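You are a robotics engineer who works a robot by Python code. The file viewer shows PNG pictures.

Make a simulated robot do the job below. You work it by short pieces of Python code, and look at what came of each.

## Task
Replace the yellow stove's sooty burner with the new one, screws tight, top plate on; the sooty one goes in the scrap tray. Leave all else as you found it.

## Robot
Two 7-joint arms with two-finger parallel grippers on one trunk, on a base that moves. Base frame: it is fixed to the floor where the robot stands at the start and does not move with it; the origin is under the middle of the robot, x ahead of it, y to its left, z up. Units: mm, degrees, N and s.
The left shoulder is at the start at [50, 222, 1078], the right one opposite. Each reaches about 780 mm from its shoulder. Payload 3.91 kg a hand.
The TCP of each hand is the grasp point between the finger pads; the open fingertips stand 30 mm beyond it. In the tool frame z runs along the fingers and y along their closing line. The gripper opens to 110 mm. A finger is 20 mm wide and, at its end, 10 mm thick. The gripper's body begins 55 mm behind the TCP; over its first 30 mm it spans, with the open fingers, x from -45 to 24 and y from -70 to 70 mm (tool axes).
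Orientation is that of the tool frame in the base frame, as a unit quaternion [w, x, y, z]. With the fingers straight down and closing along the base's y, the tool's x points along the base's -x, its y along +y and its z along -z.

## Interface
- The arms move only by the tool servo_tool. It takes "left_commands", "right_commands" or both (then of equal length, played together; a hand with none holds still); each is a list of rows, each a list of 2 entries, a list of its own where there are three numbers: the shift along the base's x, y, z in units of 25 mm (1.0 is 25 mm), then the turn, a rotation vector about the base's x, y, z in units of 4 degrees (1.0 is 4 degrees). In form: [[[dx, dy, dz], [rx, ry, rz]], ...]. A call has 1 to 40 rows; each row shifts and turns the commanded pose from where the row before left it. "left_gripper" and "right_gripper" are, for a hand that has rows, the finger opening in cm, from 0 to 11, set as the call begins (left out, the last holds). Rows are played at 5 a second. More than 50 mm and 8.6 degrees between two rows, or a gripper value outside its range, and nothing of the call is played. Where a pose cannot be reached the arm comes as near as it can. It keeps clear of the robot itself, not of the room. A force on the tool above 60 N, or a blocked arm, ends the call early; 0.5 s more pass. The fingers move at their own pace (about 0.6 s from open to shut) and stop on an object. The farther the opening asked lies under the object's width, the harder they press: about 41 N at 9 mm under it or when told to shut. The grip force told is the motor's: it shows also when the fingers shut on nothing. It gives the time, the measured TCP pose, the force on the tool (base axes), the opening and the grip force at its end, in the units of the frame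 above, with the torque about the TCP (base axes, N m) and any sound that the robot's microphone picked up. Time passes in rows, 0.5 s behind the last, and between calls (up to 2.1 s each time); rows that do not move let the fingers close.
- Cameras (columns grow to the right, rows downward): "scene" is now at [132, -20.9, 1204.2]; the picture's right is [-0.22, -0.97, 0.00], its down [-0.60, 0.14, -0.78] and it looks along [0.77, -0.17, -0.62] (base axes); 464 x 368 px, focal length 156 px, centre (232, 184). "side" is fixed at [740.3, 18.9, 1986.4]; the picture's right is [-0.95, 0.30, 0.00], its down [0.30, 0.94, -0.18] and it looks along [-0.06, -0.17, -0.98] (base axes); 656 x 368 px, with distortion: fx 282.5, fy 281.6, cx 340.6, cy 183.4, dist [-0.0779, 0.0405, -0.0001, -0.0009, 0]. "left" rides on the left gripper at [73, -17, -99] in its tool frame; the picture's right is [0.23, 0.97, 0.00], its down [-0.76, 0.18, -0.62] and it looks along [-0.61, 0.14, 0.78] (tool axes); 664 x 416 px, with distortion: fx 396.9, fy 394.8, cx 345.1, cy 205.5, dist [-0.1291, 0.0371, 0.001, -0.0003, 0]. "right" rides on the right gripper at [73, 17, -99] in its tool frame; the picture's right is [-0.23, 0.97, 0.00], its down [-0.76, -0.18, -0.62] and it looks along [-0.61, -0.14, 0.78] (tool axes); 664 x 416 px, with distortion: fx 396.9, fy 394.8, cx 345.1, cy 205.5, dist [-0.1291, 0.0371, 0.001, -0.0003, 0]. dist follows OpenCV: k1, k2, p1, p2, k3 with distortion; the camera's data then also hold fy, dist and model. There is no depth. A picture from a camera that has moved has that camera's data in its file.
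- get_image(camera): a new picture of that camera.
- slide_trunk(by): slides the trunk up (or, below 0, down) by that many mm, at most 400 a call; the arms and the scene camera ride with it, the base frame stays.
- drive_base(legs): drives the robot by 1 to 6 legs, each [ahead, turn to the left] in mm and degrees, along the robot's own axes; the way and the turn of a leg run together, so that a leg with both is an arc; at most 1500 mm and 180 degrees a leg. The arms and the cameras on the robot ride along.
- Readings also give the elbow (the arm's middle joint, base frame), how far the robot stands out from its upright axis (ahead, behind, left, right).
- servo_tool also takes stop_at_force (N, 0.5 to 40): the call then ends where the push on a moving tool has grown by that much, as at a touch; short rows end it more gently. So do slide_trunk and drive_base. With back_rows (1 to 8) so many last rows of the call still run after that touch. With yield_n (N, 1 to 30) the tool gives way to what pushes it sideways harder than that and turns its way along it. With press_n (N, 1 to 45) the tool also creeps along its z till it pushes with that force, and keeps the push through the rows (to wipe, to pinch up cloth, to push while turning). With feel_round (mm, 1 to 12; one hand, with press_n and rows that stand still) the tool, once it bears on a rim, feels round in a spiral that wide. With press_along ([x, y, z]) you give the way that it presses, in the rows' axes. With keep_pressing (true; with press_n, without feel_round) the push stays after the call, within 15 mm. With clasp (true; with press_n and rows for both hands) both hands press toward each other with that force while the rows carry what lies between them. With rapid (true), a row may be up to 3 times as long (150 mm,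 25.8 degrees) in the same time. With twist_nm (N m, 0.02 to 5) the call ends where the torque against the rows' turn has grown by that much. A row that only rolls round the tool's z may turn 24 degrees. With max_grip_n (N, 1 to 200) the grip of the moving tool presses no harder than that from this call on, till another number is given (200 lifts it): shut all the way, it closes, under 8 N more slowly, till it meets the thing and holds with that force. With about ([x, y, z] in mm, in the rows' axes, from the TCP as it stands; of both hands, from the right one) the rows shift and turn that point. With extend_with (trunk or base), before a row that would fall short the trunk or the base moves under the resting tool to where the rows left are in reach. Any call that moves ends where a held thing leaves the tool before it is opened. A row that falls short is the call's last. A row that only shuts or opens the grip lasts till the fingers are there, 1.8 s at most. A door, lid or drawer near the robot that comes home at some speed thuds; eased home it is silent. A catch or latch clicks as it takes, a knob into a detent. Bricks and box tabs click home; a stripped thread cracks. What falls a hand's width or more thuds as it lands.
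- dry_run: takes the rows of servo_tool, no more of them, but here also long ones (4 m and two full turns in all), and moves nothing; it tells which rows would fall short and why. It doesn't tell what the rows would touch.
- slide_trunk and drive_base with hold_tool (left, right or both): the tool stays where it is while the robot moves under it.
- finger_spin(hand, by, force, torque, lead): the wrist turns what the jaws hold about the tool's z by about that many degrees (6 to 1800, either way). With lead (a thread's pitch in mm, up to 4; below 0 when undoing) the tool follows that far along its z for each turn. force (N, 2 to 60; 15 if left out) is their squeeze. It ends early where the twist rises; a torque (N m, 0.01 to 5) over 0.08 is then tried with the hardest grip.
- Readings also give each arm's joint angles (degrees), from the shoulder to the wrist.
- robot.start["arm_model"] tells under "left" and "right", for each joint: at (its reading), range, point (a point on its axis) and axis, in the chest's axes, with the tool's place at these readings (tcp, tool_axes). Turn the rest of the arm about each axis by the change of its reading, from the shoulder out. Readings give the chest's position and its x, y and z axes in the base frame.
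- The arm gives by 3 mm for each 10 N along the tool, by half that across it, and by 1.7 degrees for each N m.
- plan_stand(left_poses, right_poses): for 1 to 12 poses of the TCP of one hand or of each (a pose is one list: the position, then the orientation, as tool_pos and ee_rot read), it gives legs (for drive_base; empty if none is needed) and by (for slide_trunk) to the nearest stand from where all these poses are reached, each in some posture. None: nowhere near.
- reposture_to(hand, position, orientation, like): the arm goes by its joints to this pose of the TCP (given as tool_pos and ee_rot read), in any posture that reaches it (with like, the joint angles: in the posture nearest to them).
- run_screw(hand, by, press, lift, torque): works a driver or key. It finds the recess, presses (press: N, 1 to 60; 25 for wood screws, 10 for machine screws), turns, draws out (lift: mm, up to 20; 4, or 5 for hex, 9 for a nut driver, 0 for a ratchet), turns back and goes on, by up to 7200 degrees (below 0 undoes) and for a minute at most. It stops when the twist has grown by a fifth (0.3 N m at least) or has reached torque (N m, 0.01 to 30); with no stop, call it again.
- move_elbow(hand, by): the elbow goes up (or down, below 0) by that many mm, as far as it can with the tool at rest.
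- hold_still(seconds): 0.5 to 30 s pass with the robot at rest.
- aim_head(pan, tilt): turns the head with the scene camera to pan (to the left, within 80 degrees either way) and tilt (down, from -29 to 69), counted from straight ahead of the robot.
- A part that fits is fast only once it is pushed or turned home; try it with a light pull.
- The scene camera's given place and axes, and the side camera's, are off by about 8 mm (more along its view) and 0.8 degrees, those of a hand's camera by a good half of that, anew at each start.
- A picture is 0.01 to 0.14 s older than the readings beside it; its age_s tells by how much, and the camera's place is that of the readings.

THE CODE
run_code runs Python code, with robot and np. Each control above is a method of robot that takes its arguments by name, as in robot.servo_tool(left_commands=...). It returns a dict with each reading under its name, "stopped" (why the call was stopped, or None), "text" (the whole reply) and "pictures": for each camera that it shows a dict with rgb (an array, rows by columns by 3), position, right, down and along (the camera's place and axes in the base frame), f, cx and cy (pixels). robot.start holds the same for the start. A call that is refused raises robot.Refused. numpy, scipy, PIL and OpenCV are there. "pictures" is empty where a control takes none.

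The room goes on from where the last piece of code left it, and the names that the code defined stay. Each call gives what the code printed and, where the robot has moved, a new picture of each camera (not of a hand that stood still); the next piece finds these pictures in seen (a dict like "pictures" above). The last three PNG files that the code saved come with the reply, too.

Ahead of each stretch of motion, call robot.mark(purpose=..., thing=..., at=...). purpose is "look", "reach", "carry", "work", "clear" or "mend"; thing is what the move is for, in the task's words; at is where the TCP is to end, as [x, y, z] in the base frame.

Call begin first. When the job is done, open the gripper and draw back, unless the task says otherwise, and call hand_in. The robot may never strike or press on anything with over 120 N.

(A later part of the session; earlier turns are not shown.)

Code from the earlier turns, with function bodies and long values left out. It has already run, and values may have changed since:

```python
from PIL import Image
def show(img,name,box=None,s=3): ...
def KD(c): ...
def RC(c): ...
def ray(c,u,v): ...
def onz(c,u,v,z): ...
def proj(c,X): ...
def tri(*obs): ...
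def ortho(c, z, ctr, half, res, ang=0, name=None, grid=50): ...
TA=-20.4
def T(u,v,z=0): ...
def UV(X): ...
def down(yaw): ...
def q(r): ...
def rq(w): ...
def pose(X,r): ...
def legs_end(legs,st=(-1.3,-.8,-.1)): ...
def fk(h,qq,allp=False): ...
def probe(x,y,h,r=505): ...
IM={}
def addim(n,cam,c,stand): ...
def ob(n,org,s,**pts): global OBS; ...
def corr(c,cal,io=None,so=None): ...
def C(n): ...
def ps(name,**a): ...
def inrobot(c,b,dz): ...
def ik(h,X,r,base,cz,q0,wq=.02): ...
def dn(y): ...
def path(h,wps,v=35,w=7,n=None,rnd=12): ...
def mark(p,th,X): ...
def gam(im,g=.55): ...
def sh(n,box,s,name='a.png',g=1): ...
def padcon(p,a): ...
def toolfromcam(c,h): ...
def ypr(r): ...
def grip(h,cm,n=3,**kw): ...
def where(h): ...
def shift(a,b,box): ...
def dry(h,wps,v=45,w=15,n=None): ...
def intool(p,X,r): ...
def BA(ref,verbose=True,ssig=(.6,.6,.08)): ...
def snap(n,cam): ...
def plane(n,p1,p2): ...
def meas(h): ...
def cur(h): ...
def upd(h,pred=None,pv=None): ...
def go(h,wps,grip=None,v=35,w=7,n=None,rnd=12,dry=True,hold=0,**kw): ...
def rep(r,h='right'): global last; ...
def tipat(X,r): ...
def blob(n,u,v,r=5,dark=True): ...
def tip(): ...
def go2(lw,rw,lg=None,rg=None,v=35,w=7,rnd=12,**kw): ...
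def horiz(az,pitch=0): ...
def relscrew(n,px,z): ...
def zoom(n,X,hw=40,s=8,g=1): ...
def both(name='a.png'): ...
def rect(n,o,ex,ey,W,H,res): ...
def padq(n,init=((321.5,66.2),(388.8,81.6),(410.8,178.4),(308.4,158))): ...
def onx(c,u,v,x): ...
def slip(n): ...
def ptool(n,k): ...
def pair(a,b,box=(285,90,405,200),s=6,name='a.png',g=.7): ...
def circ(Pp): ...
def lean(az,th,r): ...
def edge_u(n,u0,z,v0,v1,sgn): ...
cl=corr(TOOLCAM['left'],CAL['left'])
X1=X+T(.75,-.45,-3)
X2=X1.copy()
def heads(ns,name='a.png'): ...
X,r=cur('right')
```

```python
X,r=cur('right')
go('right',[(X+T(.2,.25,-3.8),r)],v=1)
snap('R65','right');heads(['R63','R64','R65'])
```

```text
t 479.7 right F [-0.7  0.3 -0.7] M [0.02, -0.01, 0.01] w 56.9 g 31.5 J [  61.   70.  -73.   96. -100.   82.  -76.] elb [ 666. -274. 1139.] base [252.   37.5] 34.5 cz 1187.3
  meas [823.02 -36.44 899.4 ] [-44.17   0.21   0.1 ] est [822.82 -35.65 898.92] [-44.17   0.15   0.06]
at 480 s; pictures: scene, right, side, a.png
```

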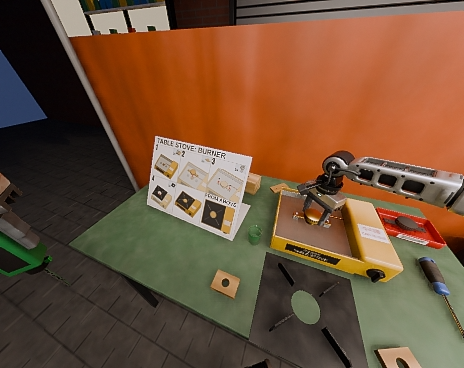

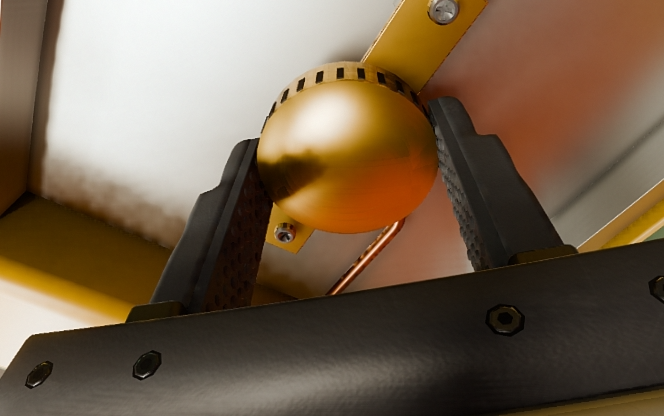

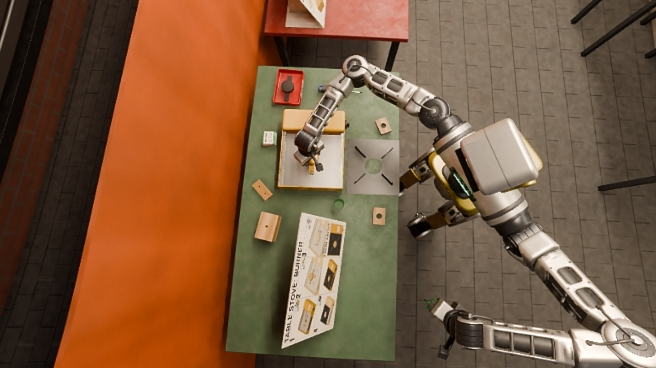

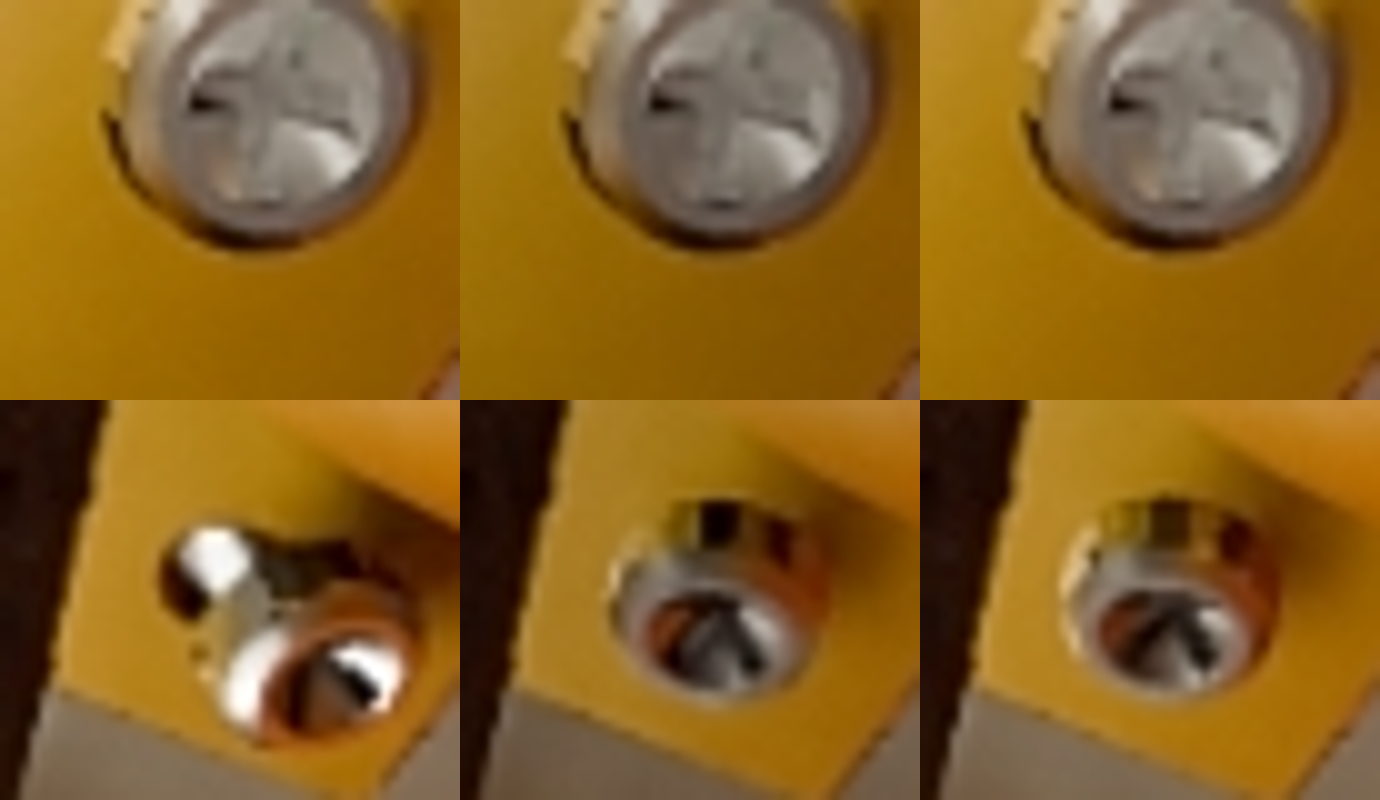

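```python
X,r=cur('right')
mark('carry','the new burner',T(822.8,-35.4,894))
go('right',[(X+T(.25,.3,-1.5),r),(X+T(.25,.3,-9),r)],v=1.2,rnd=0,stop_at_force=5)
snap('R66','right');heads(['R64','R65','R66'])
```

```text
t 482.0 right F [ 0.5 -0.3  0.4] M [-0.05, 0.0, -0.03] w 56.9 g 32.1 J [  61.   70.  -73.   96. -101.   81.  -76.] elb [ 665. -275. 1131.] base [252.   37.5] 34.5 cz 1187.3
  > stopped in row 9 (right hand): the force on the tool changed by as much as was asked; the commanded pose now lies on the row's line, as far along as the tool got
  meas [822.4  -34.65 893.86] [-44.12   0.11  -0.15] est [822.4  -34.65 893.86] [-44.12   0.11  -0.15]
at 482 s; pictures: scene, right, side, a.png
```

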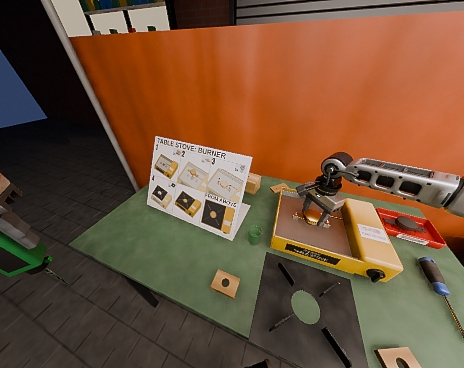

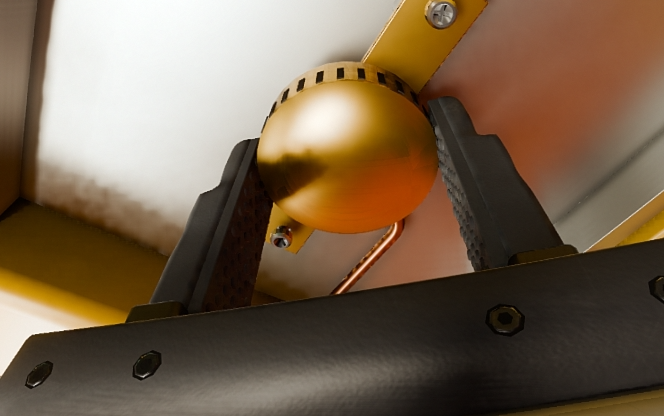

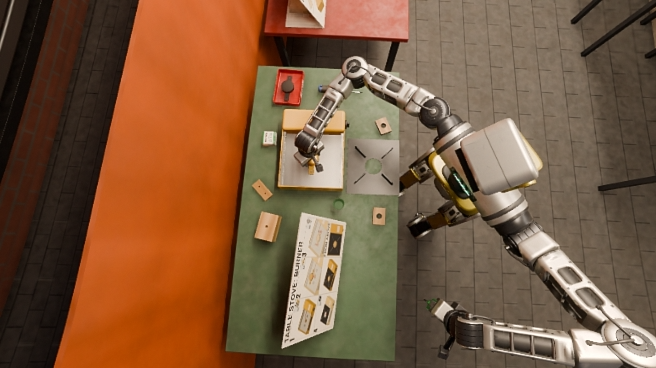

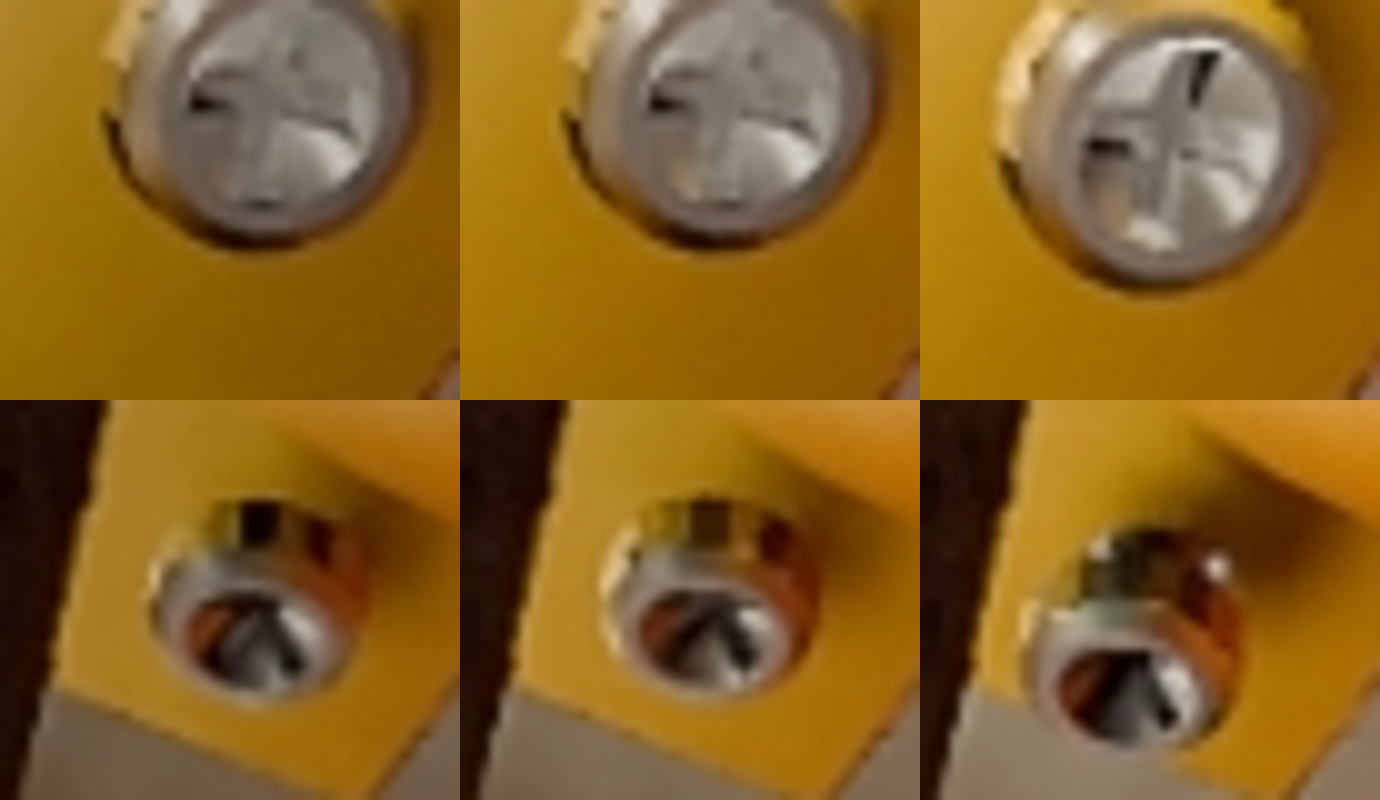

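```python
X,r=cur('right')
mark('clear','the new burner',T(715,-70,1020))
grip('right',7.2,1,max_grip_n=200)
go('right',[(X+[0,0,45],r)],v=20)
snap('R67','right')
go('right',[(T(715,-70,1020),dn(-50))],v=35)
mark('reach','the left screw',T(821.5,16.5,1054))
r=robot.drive_base(legs=[[0,-79.5]]);rep(r,'left');STAND=5;upd('left');upd('right')
snap('L68','left');sh('R67',(200,0,500,260),4,'a.png',.8)
```

```text
t 482.5 right F [-0.2  0.3 -0.1] M [-0.02, 0.01, 0.03] w 72.0 g 0.1 J [  61.   70.  -73.   96. -101.   81.  -76.] elb [ 665. -275. 1131.] base [252.   37.5] 34.5 cz 1187.3
t 483.9 right F [-0.8 -0.5 -0.2] M [-0.03, 0.01, -0.02] w 72.0 g 0.0 J [ 65.  71. -70.  98. -98.  88. -75.] elb [ 663. -278. 1146.] base [252.   37.5] 34.5 cz 1187.3
  meas [821.96 -34.63 939.03] [-44.11   0.05  -0.2 ] est [822.17 -34.64 938.95] [-44.12   0.08  -0.18]
t 485.5 right F [ 0.3 -0.8  0.3] M [-0.01, -0.03, -0.01] w 72.0 g 0.1 J [ 68.  89. -63. 127. -87.  95. -58.] elb [ 611. -341. 1186.] base [252.   37.5] 34.5 cz 1187.3
  meas [ 714.85  -71.9  1021.68] [-49.62   0.05  -0.02] est [ 714.92  -71.04 1020.92] [-49.79   0.03  -0.01]
t 489.4 left F [ 0.  -0.3 -3. ] M [0.01, 0.03, 0.01] w 41.7 g 40.6 J [-15. 134.  16. 121. -54.  67.  52.] elb [ 651.  254. 1385.] base [252.3  38.3] -46.1 cz 1187.3
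  meas [ 708.49  -10.16 1089.27] [150.52   0.09   0.11] est [ 708.49  -10.16 1089.27] [150.52   0.09   0.11] tip [709.07 -10.32 909.77]
  meas [ 208.84 -432.01 1021.76] [-131.39    0.12    0.13] est [ 208.84 -432.01 1021.76] [-131.39    0.12    0.13]
at 489 s; pictures: scene, right, left, side, a.png
```

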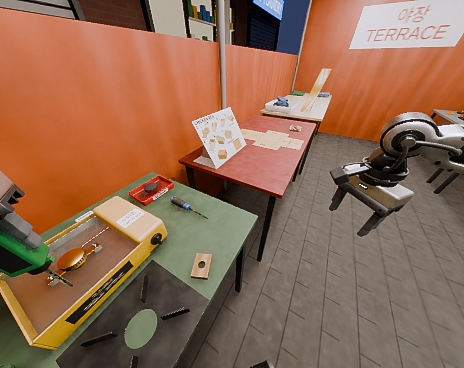

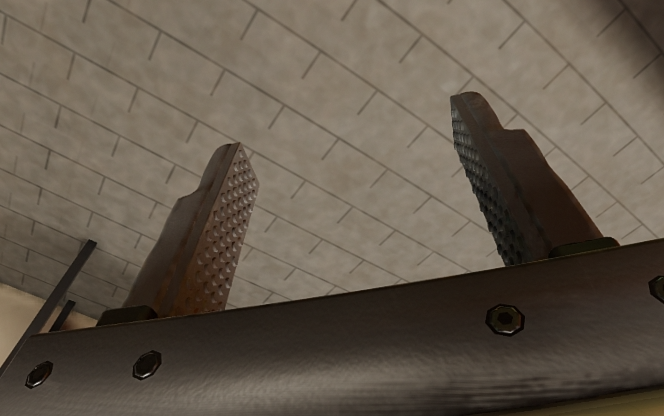

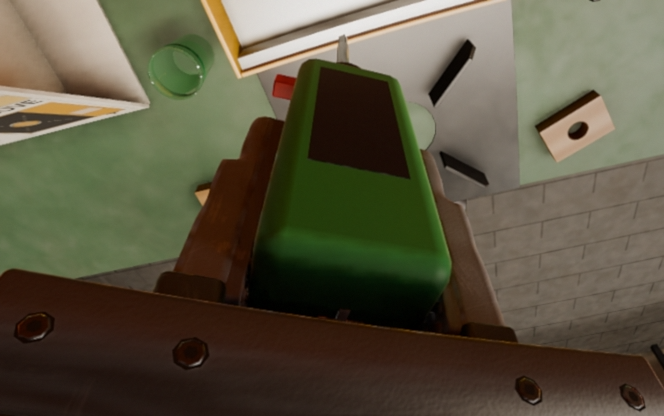

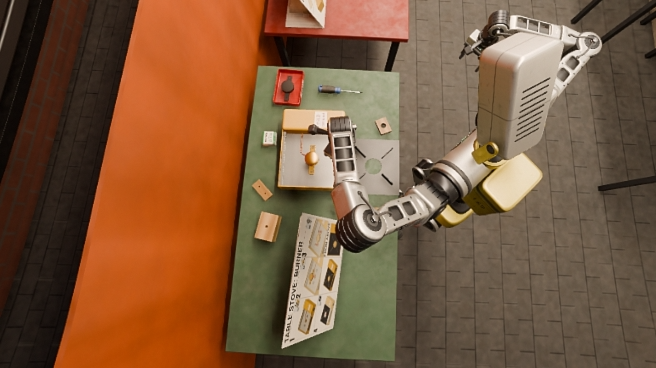

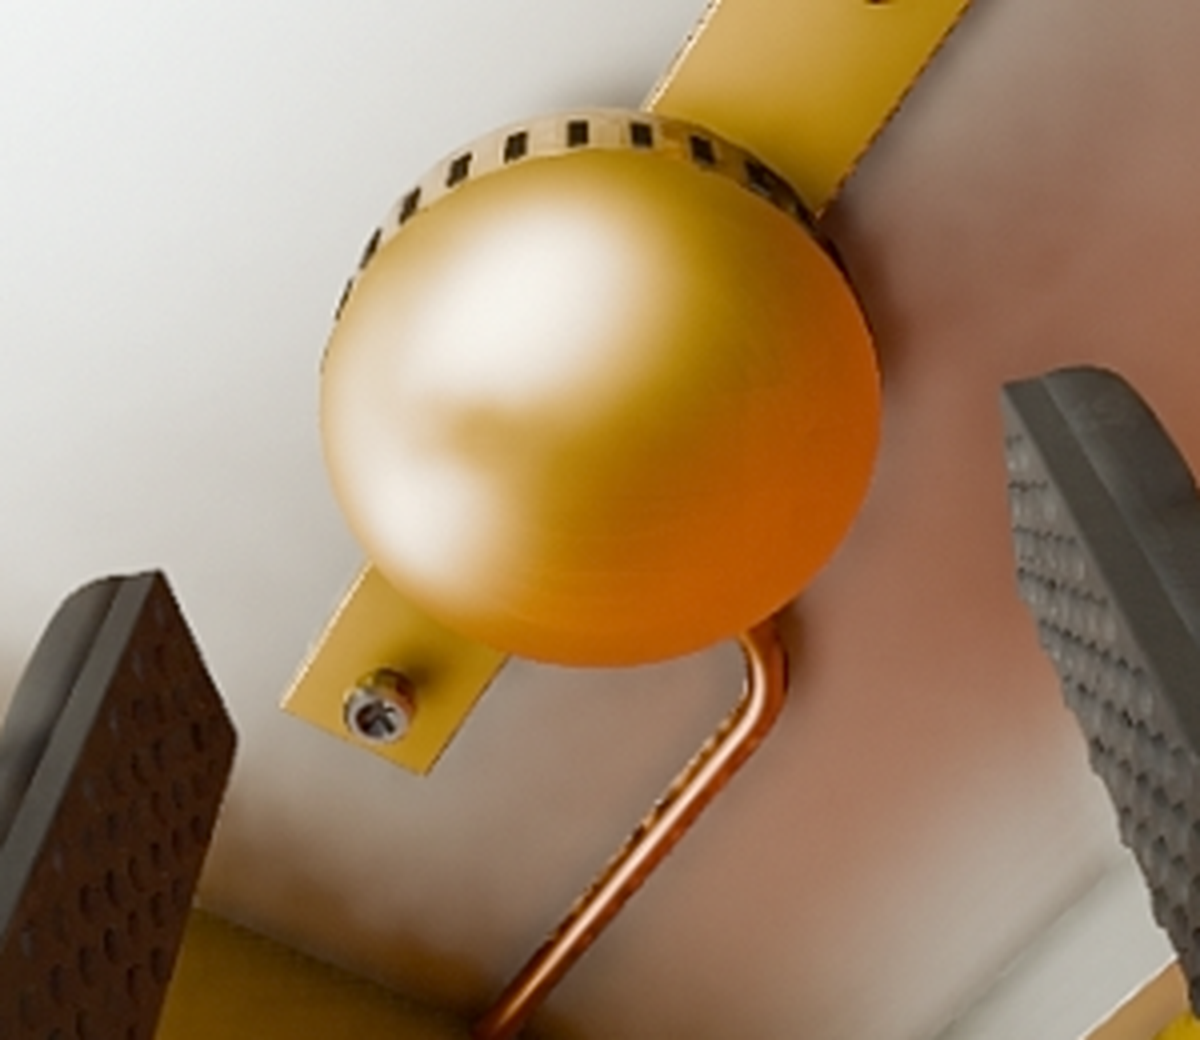

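```python
tg=T(823.1,-87.6,875.5)
mark('reach','the right screw',tipat(tg,dn(85))[0])
go('left',[tipat(tg+[0,0,26],dn(85)),tipat(tg,dn(85))],v=20,rnd=5)
snap('L69','left');print(slip('L69'));Image.fromarray(zoom('L69',tip(),30,14)).save('a.png')
```

```text
t 492.4 left F [-0.2 -0.2 -2. ] M [0.02, -0.01, -0.01] w 41.7 g 41.2 J [-47. 137.  34.  87. -57.  71. -25.] elb [ 712.  163. 1330.] base [252.3  38.3] -46.2 cz 1187.3
  meas [ 821.71  -88.38 1055.08] [84.95 -0.02 -0.01] est [ 822.26  -87.72 1055.05] [84.97 -0.01 -0.01] tip [822.21 -88.74 875.55]
(array([-0.3,  0. , -0.1,  0.1,  0. , -0.2]), array([-0.2, -0.2, -0.1]))
L69 crop org (311, 7) s 14 pred [428. 428.]
at 492 s; pictures: scene, left, side, a.png
```

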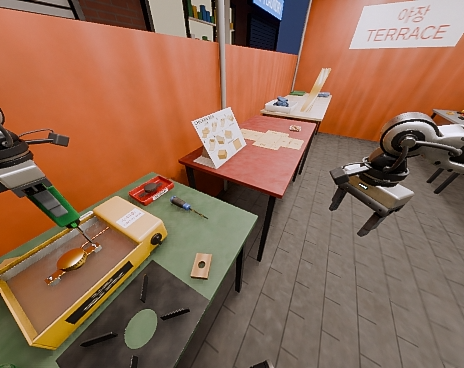

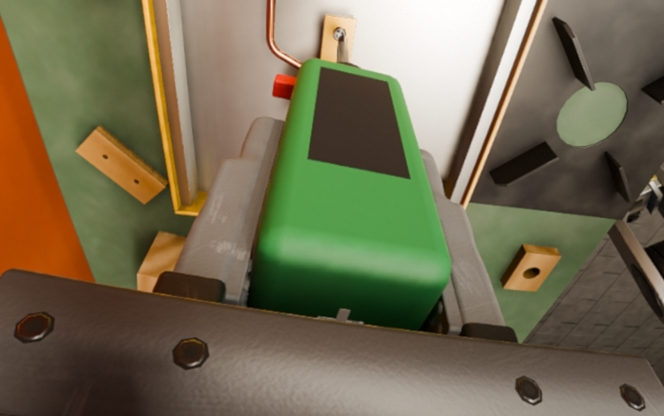

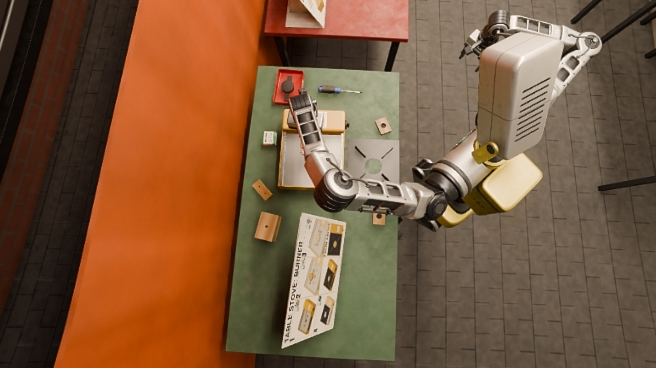

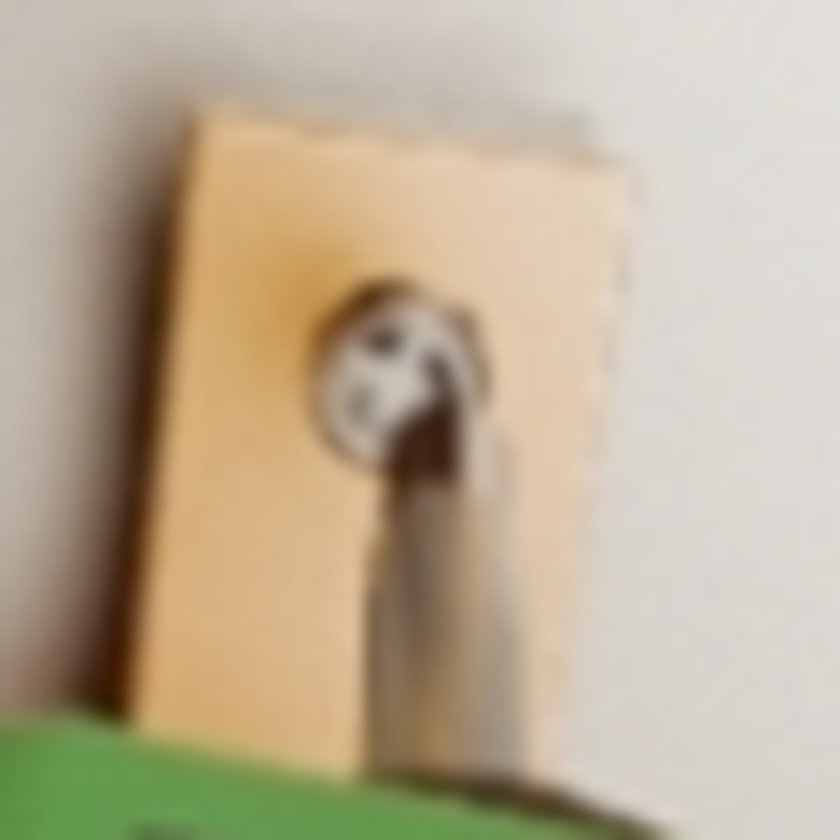

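```python
HT=onz(cl,342.9,36.0,176.5)
def seat(px):
    X,r=cur('left');s=onz(cl,*px,X[2]-869.4);d=s-HT;print('offset',d)
    X1=X+r.apply([d[0],d[1],2.5]);X2=X1.copy();X2[2]=1046.5
    go('left',[(X1,r),(X2,r)],v=3,rnd=0)
    X,r=cur('left');go('left',[(X,r)],n=1,hold=3,press_n=4,dry=False)
seat((339.4,34.3))
snap('L70','left');Image.fromarray(zoom('L70',tip(),30,14)).save('a.png')
```

```text
offset [-1.9 -2.   9.1]
t 493.9 left F [-0.8 -1.4 -1.4] M [-0.02, 0.13, 0.0] w 41.7 g 41.2 J [-48. 137.  33.  87. -57.  70. -26.] elb [ 709.  165. 1331.] base [252.3  38.3] -46.2 cz 1187.4
  meas [ 824.33  -85.6  1046.38] [84.95  0.08 -0.16] est [ 824.39  -85.85 1046.45] [84.96  0.02 -0.07] tip [824.23 -87.07 866.95]
t 494.9 left F [-1.4 -1.8  0.2] M [-0.01, 0.24, -0.06] w 41.7 g 41.2 J [-48. 137.  33.  87. -57.  70. -26.] elb [ 711.  165. 1327.] base [252.3  38.3] -46.2 cz 1187.3
  meas [ 824.35  -86.24 1047.1 ] [84.78  0.35 -0.25] est [ 824.35  -86.24 1047.1 ] [84.78  0.35 -0.25] tip [823.17 -88.02 867.61]
L70 crop org (313, 6) s 14 pred [424.2 424.4]
at 495 s; pictures: scene, left, side, a.png
```

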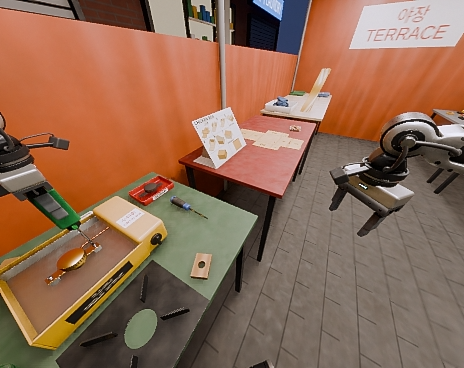

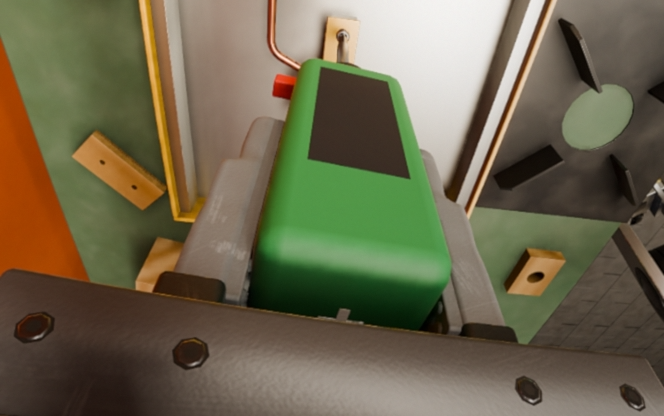

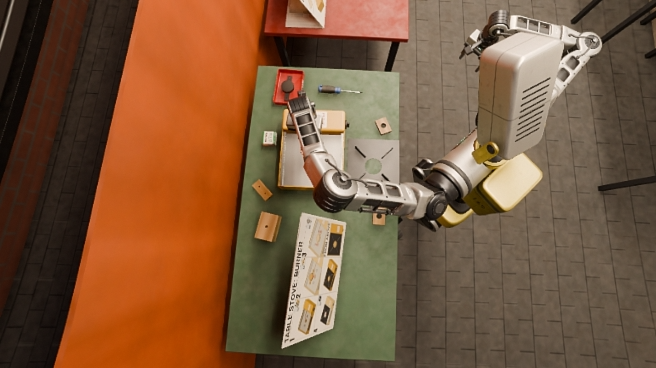

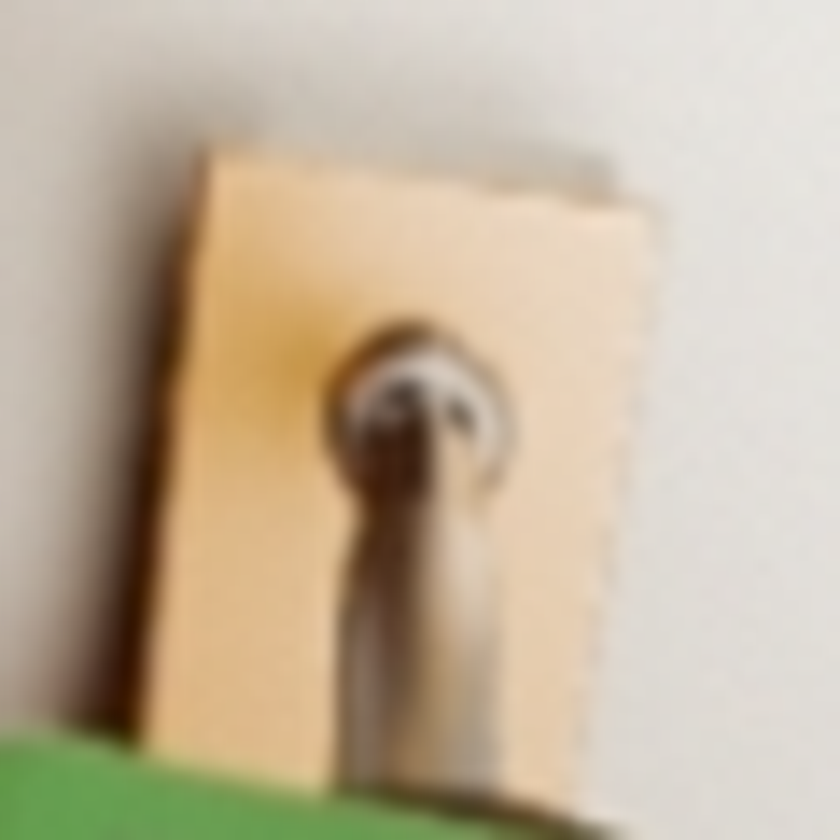

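```python
def side_fix():
    M=np.array(last['left_torque']);return np.array([-M[1],M[0],0])/.18*1.0
X,r=cur('left')
mark('work','the right screw',X-[0,0,6])
go('left',[(X+side_fix(),r)],n=1,hold=14,press_n=16,dry=False)
snap('L71','left');Image.fromarray(zoom('L71',tip(),30,14)).save('a.png')
```

```text
t 498.1 left F [-1.6  0.6 12.8] M [0.19, 0.15, -0.21] w 41.7 g 40.3 J [-48. 137.  33.  87. -57.  70. -26.] elb [ 711.  163. 1326.] base [252.3  38.3] -46.2 cz 1189.2
  meas [ 823.31  -87.24 1044.59] [84.53 -0.14  0.02] est [ 823.31  -87.24 1044.59] [84.53 -0.14  0.02] tip [823.66 -88.18 865.09]
L71 crop org (312, 7) s 14 pred [430.9 426.1]
at 498 s; pictures: scene, side, a.png
```

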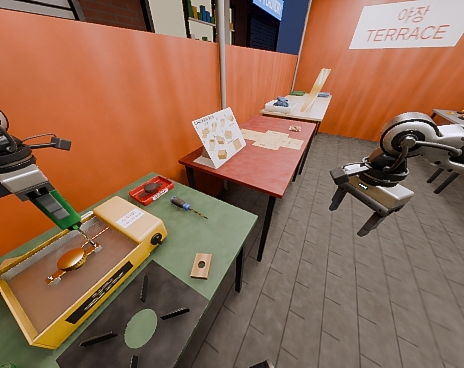

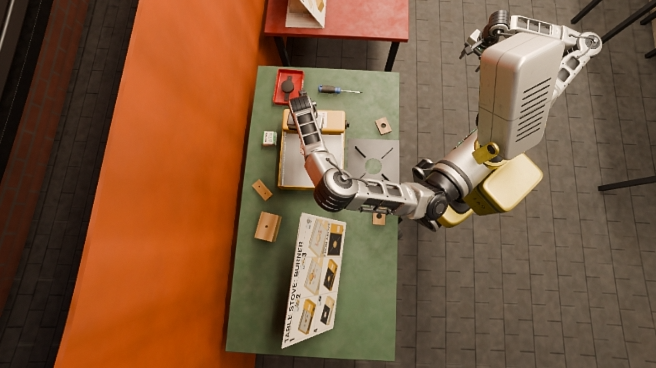

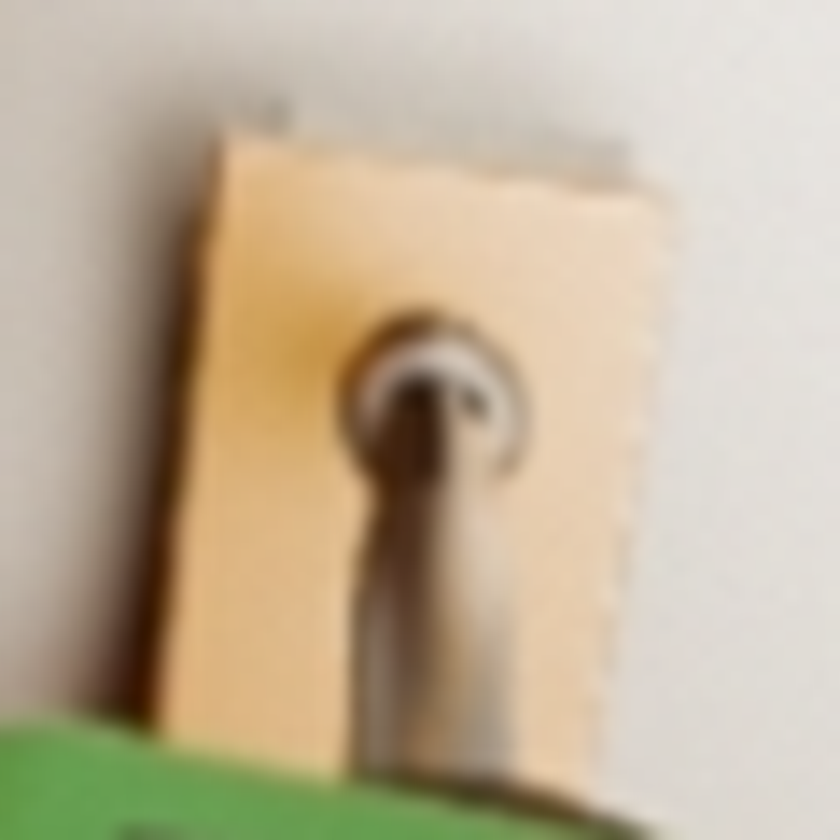

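```python
X,r=cur('left')
go('left',[(X+[0,0,14]+.5*side_fix(),r)],v=4);upd('left')
snap('L72','left');Image.fromarray(zoom('L72',tip(),30,14)).save('a.png')
```

```text
t 499.7 left F [ 0.1 -0.5 -3.7] M [0.01, 0.03, -0.01] w 41.7 g 40.8 J [-47. 137.  33.  87. -57.  70. -26.] elb [ 713.  165. 1328.] base [252.3  38.3] -46.1 cz 1188.5
  meas [ 822.58  -86.61 1051.51] [84.91  0.02 -0.04] est [ 822.58  -86.61 1051.51] [84.91  0.02 -0.04] tip [822.43 -87.73 872.01]
  meas [ 822.58  -86.61 1051.51] [84.91  0.02 -0.04] est [ 822.58  -86.61 1051.51] [84.91  0.02 -0.04] tip [822.43 -87.73 872.01]
L72 crop org (312, 6) s 14 pred [430.4 423.4]
at 500 s; pictures: scene, left, side, a.png
```

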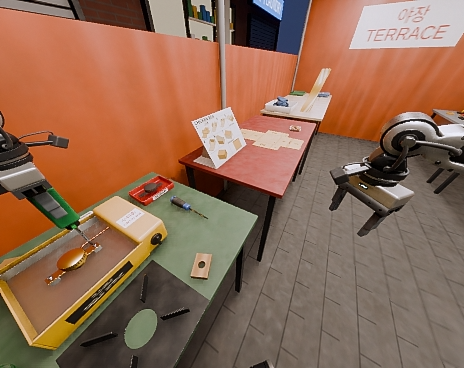

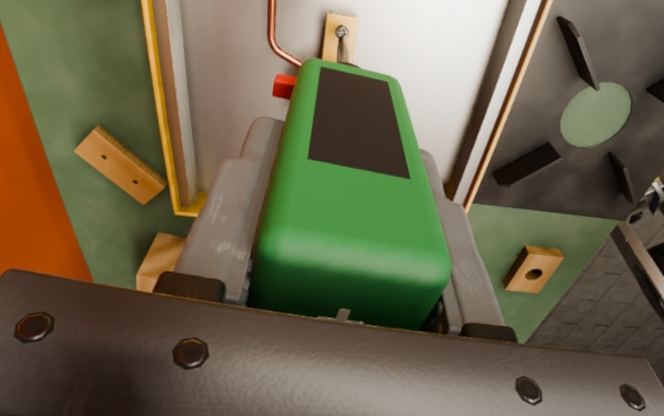

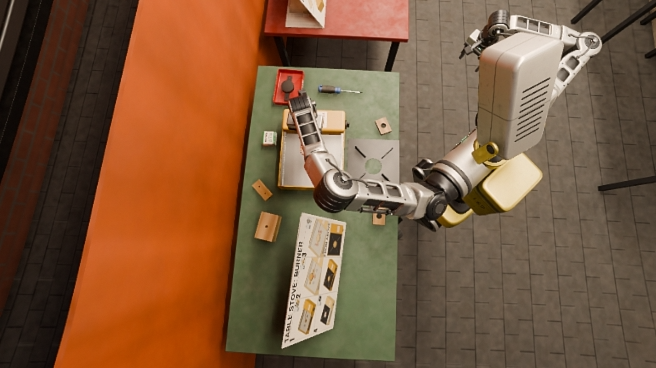

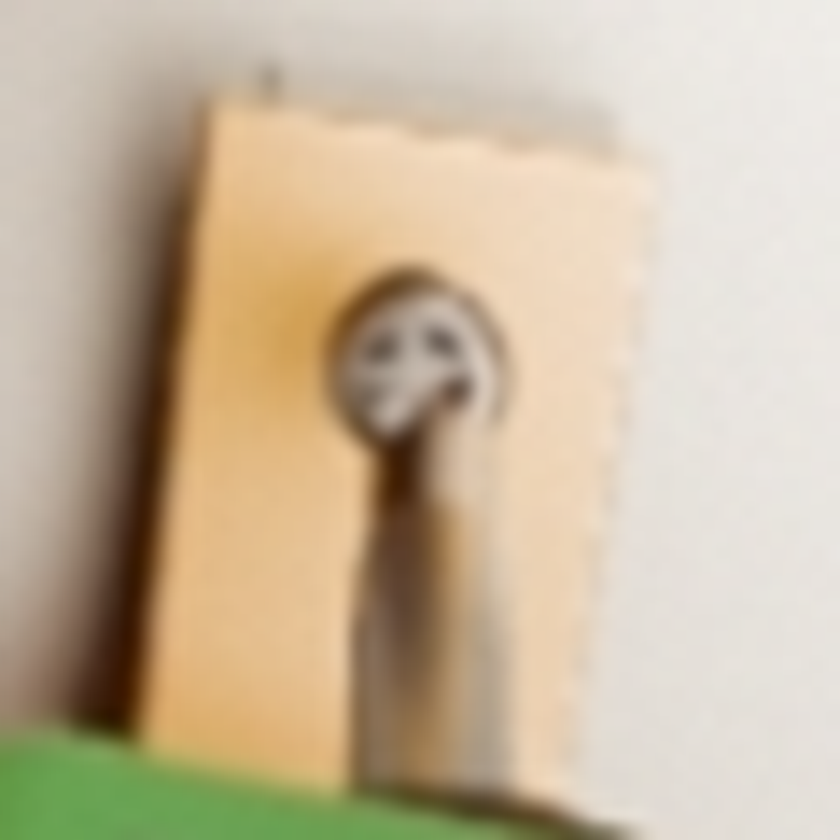

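```python
X,r=cur('left');d=onz(cl,341.9,32.3,X[2]-869.2)-HT;print(d)
go('left',[(X+r.apply([d[0]*.8,d[1]*.8,-1.5]),r)],n=1)
r=robot.run_screw(hand='left',by=7200,press=15,lift=4,torque=3);rep(r,'left');upd('left')
snap('L73','left');Image.fromarray(zoom('L73',tip(),30,14)).save('a.png')
```

```text
[ 0.7 -0.9  5.8]
t 500.2 left F [ 0.6  0.4 -3. ] M [0.01, 0.01, 0.02] w 41.7 g 40.6 J [-47. 137.  33.  87. -57.  70. -26.] elb [ 711.  165. 1330.] base [252.3  38.3] -46.2 cz 1188.5
  meas [ 823.75  -86.88 1052.01] [84.94 -0.   -0.08] est [ 823.5   -87.05 1052.49] [84.93  0.01 -0.06] tip [823.39 -88.23 872.99]
t 517.8 left F [ 0.1 -0.5 -5. ] M [-0.03, 0.01, 0.06] w 41.7 g 41.2 J [-48. 138.  32.  87. -56.  69. -24.] elb [ 709.  158. 1328.] base [252.3  38.3] -46.2 cz 1188.5
  > heard: click
  > turned: 0.0
  > stopped: the twist has grown
  meas [ 824.39  -89.1  1042.28] [86.57  0.19  0.29] est [ 824.39  -89.1  1042.28] [86.57  0.19  0.29] tip [823.73 -89.19 862.77]
L73 crop org (312, 7) s 14 pred [431.4 425.6]
at 518 s; pictures: scene, left, side, a.png
```

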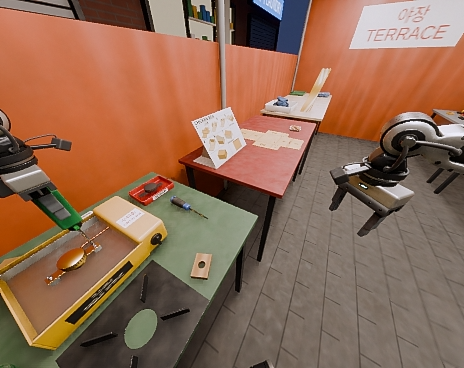

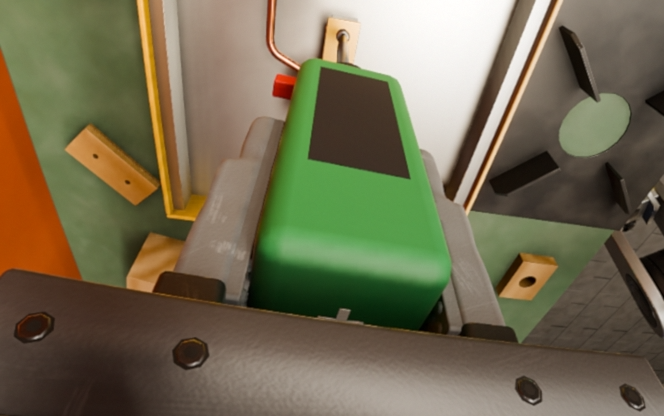

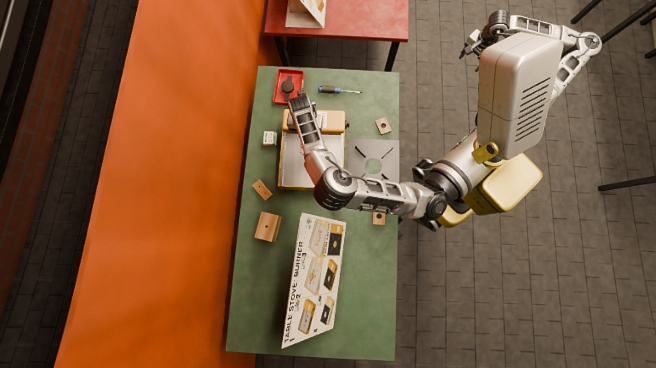

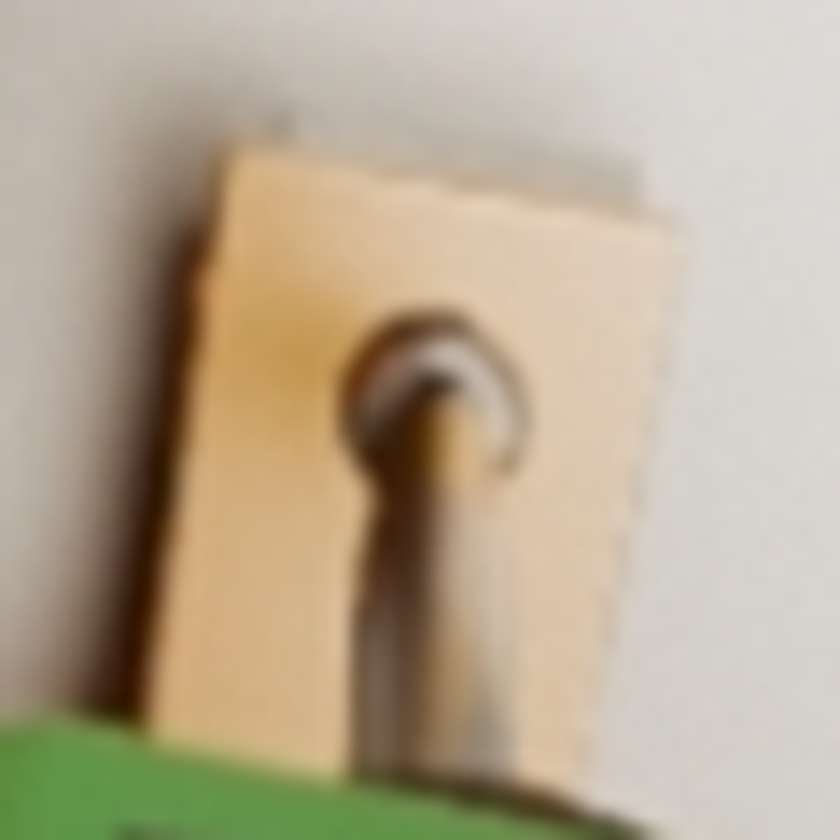

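```python
X,r=cur('left')
tg=T(822.2,15.6,874.5)
mark('reach','the left screw',tipat(tg,dn(82))[0])
go('left',[(X+[0,0,34],r),tipat(tg+[0,0,22],dn(82)),tipat(tg,dn(82))],v=15,rnd=3)
snap('L74','left');print(slip('L74'));Image.fromarray(zoom('L74',tip(),30,14)).save('a.png')
```

```text
t 520.9 left F [ 0.5  1.2 -3.6] M [-0.01, -0.02, -0.03] w 41.7 g 41.4 J [-29. 120.  21. 101. -66.  75. -31.] elb [ 695.  271. 1316.] base [252.3  38.3] -46.2 cz 1188.5
  meas [ 822.45   18.55 1053.69] [82.13 -0.12  0.06] est [ 822.41   17.82 1053.81] [82.08 -0.08  0.04] tip [822.51  16.94 874.3 ]
(array([-0.3,  0. , -0.1,  0.1,  0. , -0.1]), array([-0.2, -0.3, -0.1]))
L74 crop org (312, 6) s 14 pred [433.6 420.6]
at 521 s; pictures: scene, left, side, a.png
```

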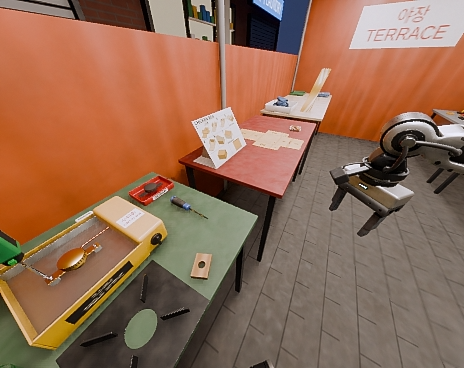

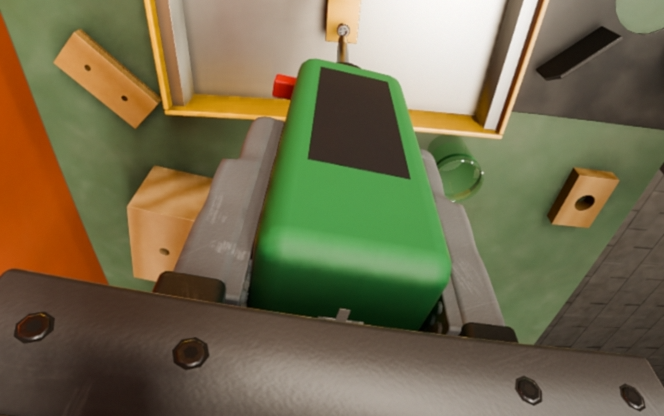

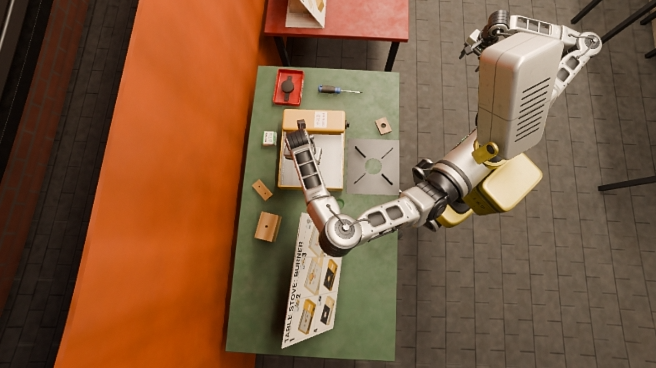

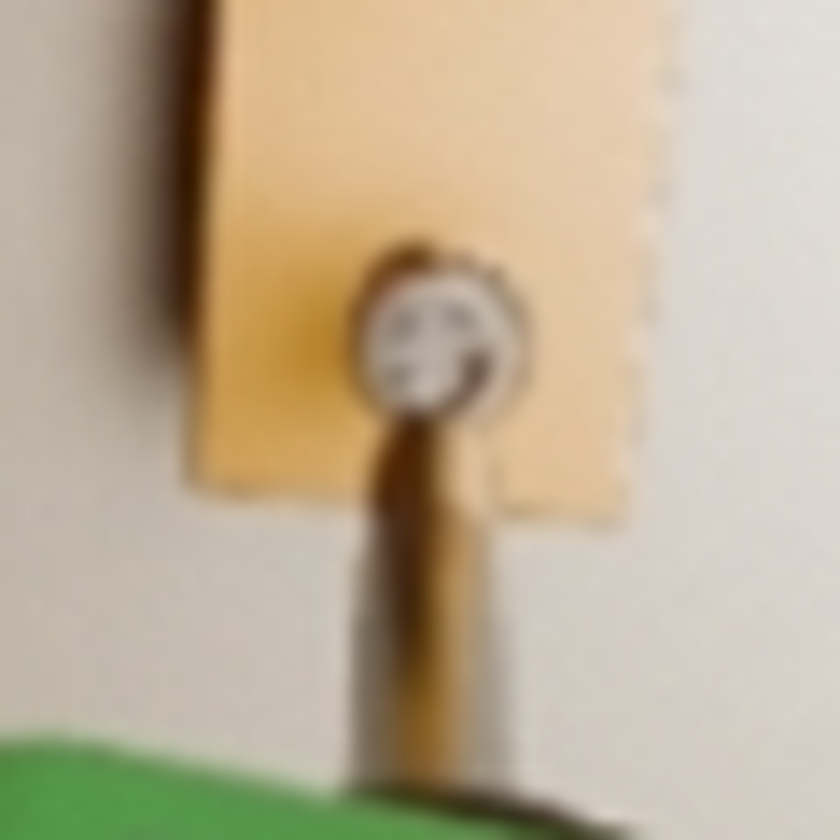

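```python
X,r=cur('left');d=onz(cl,312+440/14,6+343/14,X[2]-869.2)-HT;print(d)
mark('work','the left screw',X+r.apply([d[0],d[1],12]))
go('left',[(X+r.apply([d[0],d[1],1]),r)],n=1)
r=robot.run_screw(hand='left',by=7200,press=15,lift=4,torque=3);rep(r,'left');upd('left')
snap('L75','left');Image.fromarray(zoom('L75',tip(),30,14)).save('a.png')
```

```text
[ 1.5 -0.   8.1]
t 521.3 left F [ 1.   0.6 -2.4] M [0.0, 0.01, -0.04] w 41.7 g 40.8 J [-30. 120.  21. 101. -66.  75. -30.] elb [ 698.  266. 1314.] base [252.3  38.3] -46.2 cz 1188.5
  meas [ 821.62   17.12 1052.95] [82.14 -0.22  0.07] est [ 821.97   16.65 1052.87] [82.11 -0.13  0.05] tip [822.26  15.81 873.36]
t 539.2 left F [ 0.2 -0.9 -2.4] M [-0.02, 0.0, 0.04] w 41.7 g 40.5 J [-31. 120.  21. 101. -66.  73. -29.] elb [ 699.  264. 1311.] base [252.3  38.3] -46.2 cz 1188.5
  > heard: click
  > turned: 0.0
  > stopped: the twist has grown
  meas [ 822.82   16.76 1042.33] [83.78  0.21  0.06] est [ 822.82   16.76 1042.33] [83.78  0.21  0.06] tip [822.05  15.94 862.83]
L75 crop org (312, 7) s 14 pred [422.  424.2]
at 539 s; pictures: scene, left, side, a.png
```

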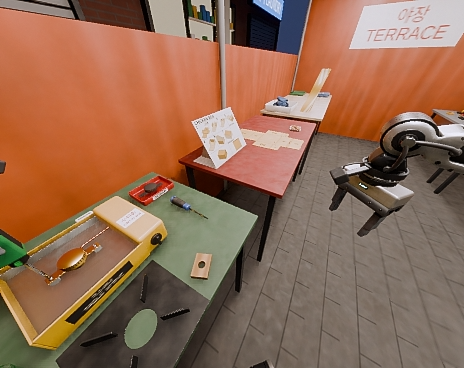

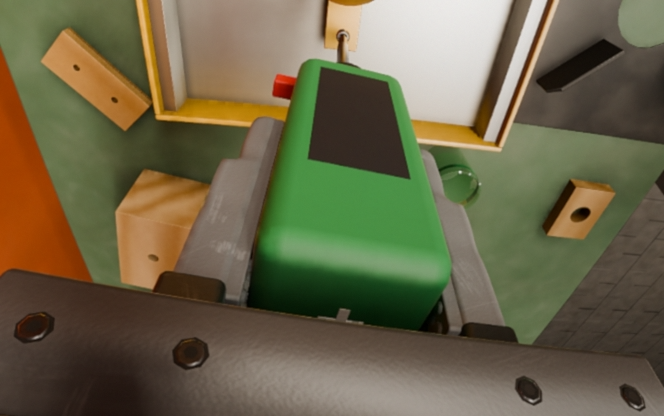

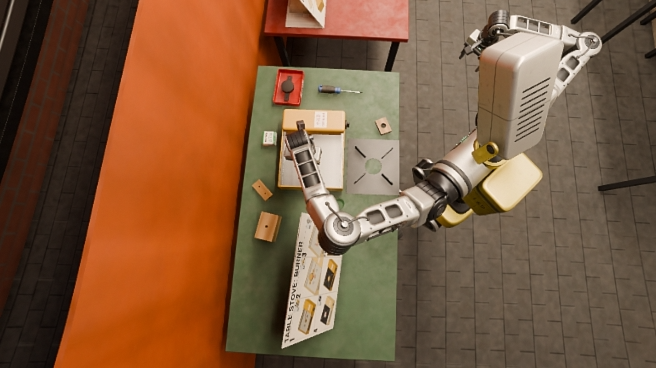

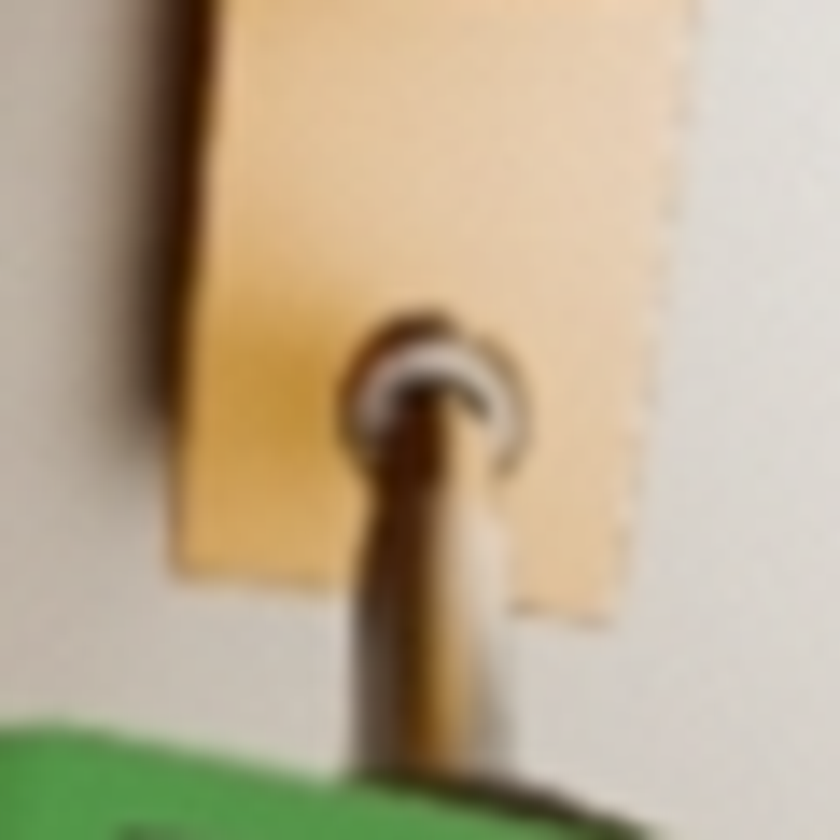

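```python
X,r=cur('left')
XD=T(983.3,247.1,984.3)
mark('carry','the electric screwdriver',XD)
go('left',[(X+[0,0,38],r),(T(945,110,1080),dn(79.4)),(XD+[0,0,96],dn(79.4)),(XD+[0,0,80],dn(79.4))],v=25,rnd=6)
snap('L76','left');pair('L9','L76',(320,10,370,70),14,g=1.2)
```

```text
t 543.1 left F [-0.5 -0.1 -2.9] M [-0.02, 0.0, 0.03] w 41.7 g 41.1 J [-32. 109.  16.  51. -67.  87. -86.] elb [ 697.  302. 1263.] base [252.3  38.3] -46.2 cz 1188.5
  meas [ 982.36  248.14 1066.32] [79.24 -0.04  0.17] est [ 982.71  247.76 1065.57] [79.3  -0.02  0.11] tip [982.6  247.11 886.07]
at 543 s; pictures: scene, left, side, a.png
```

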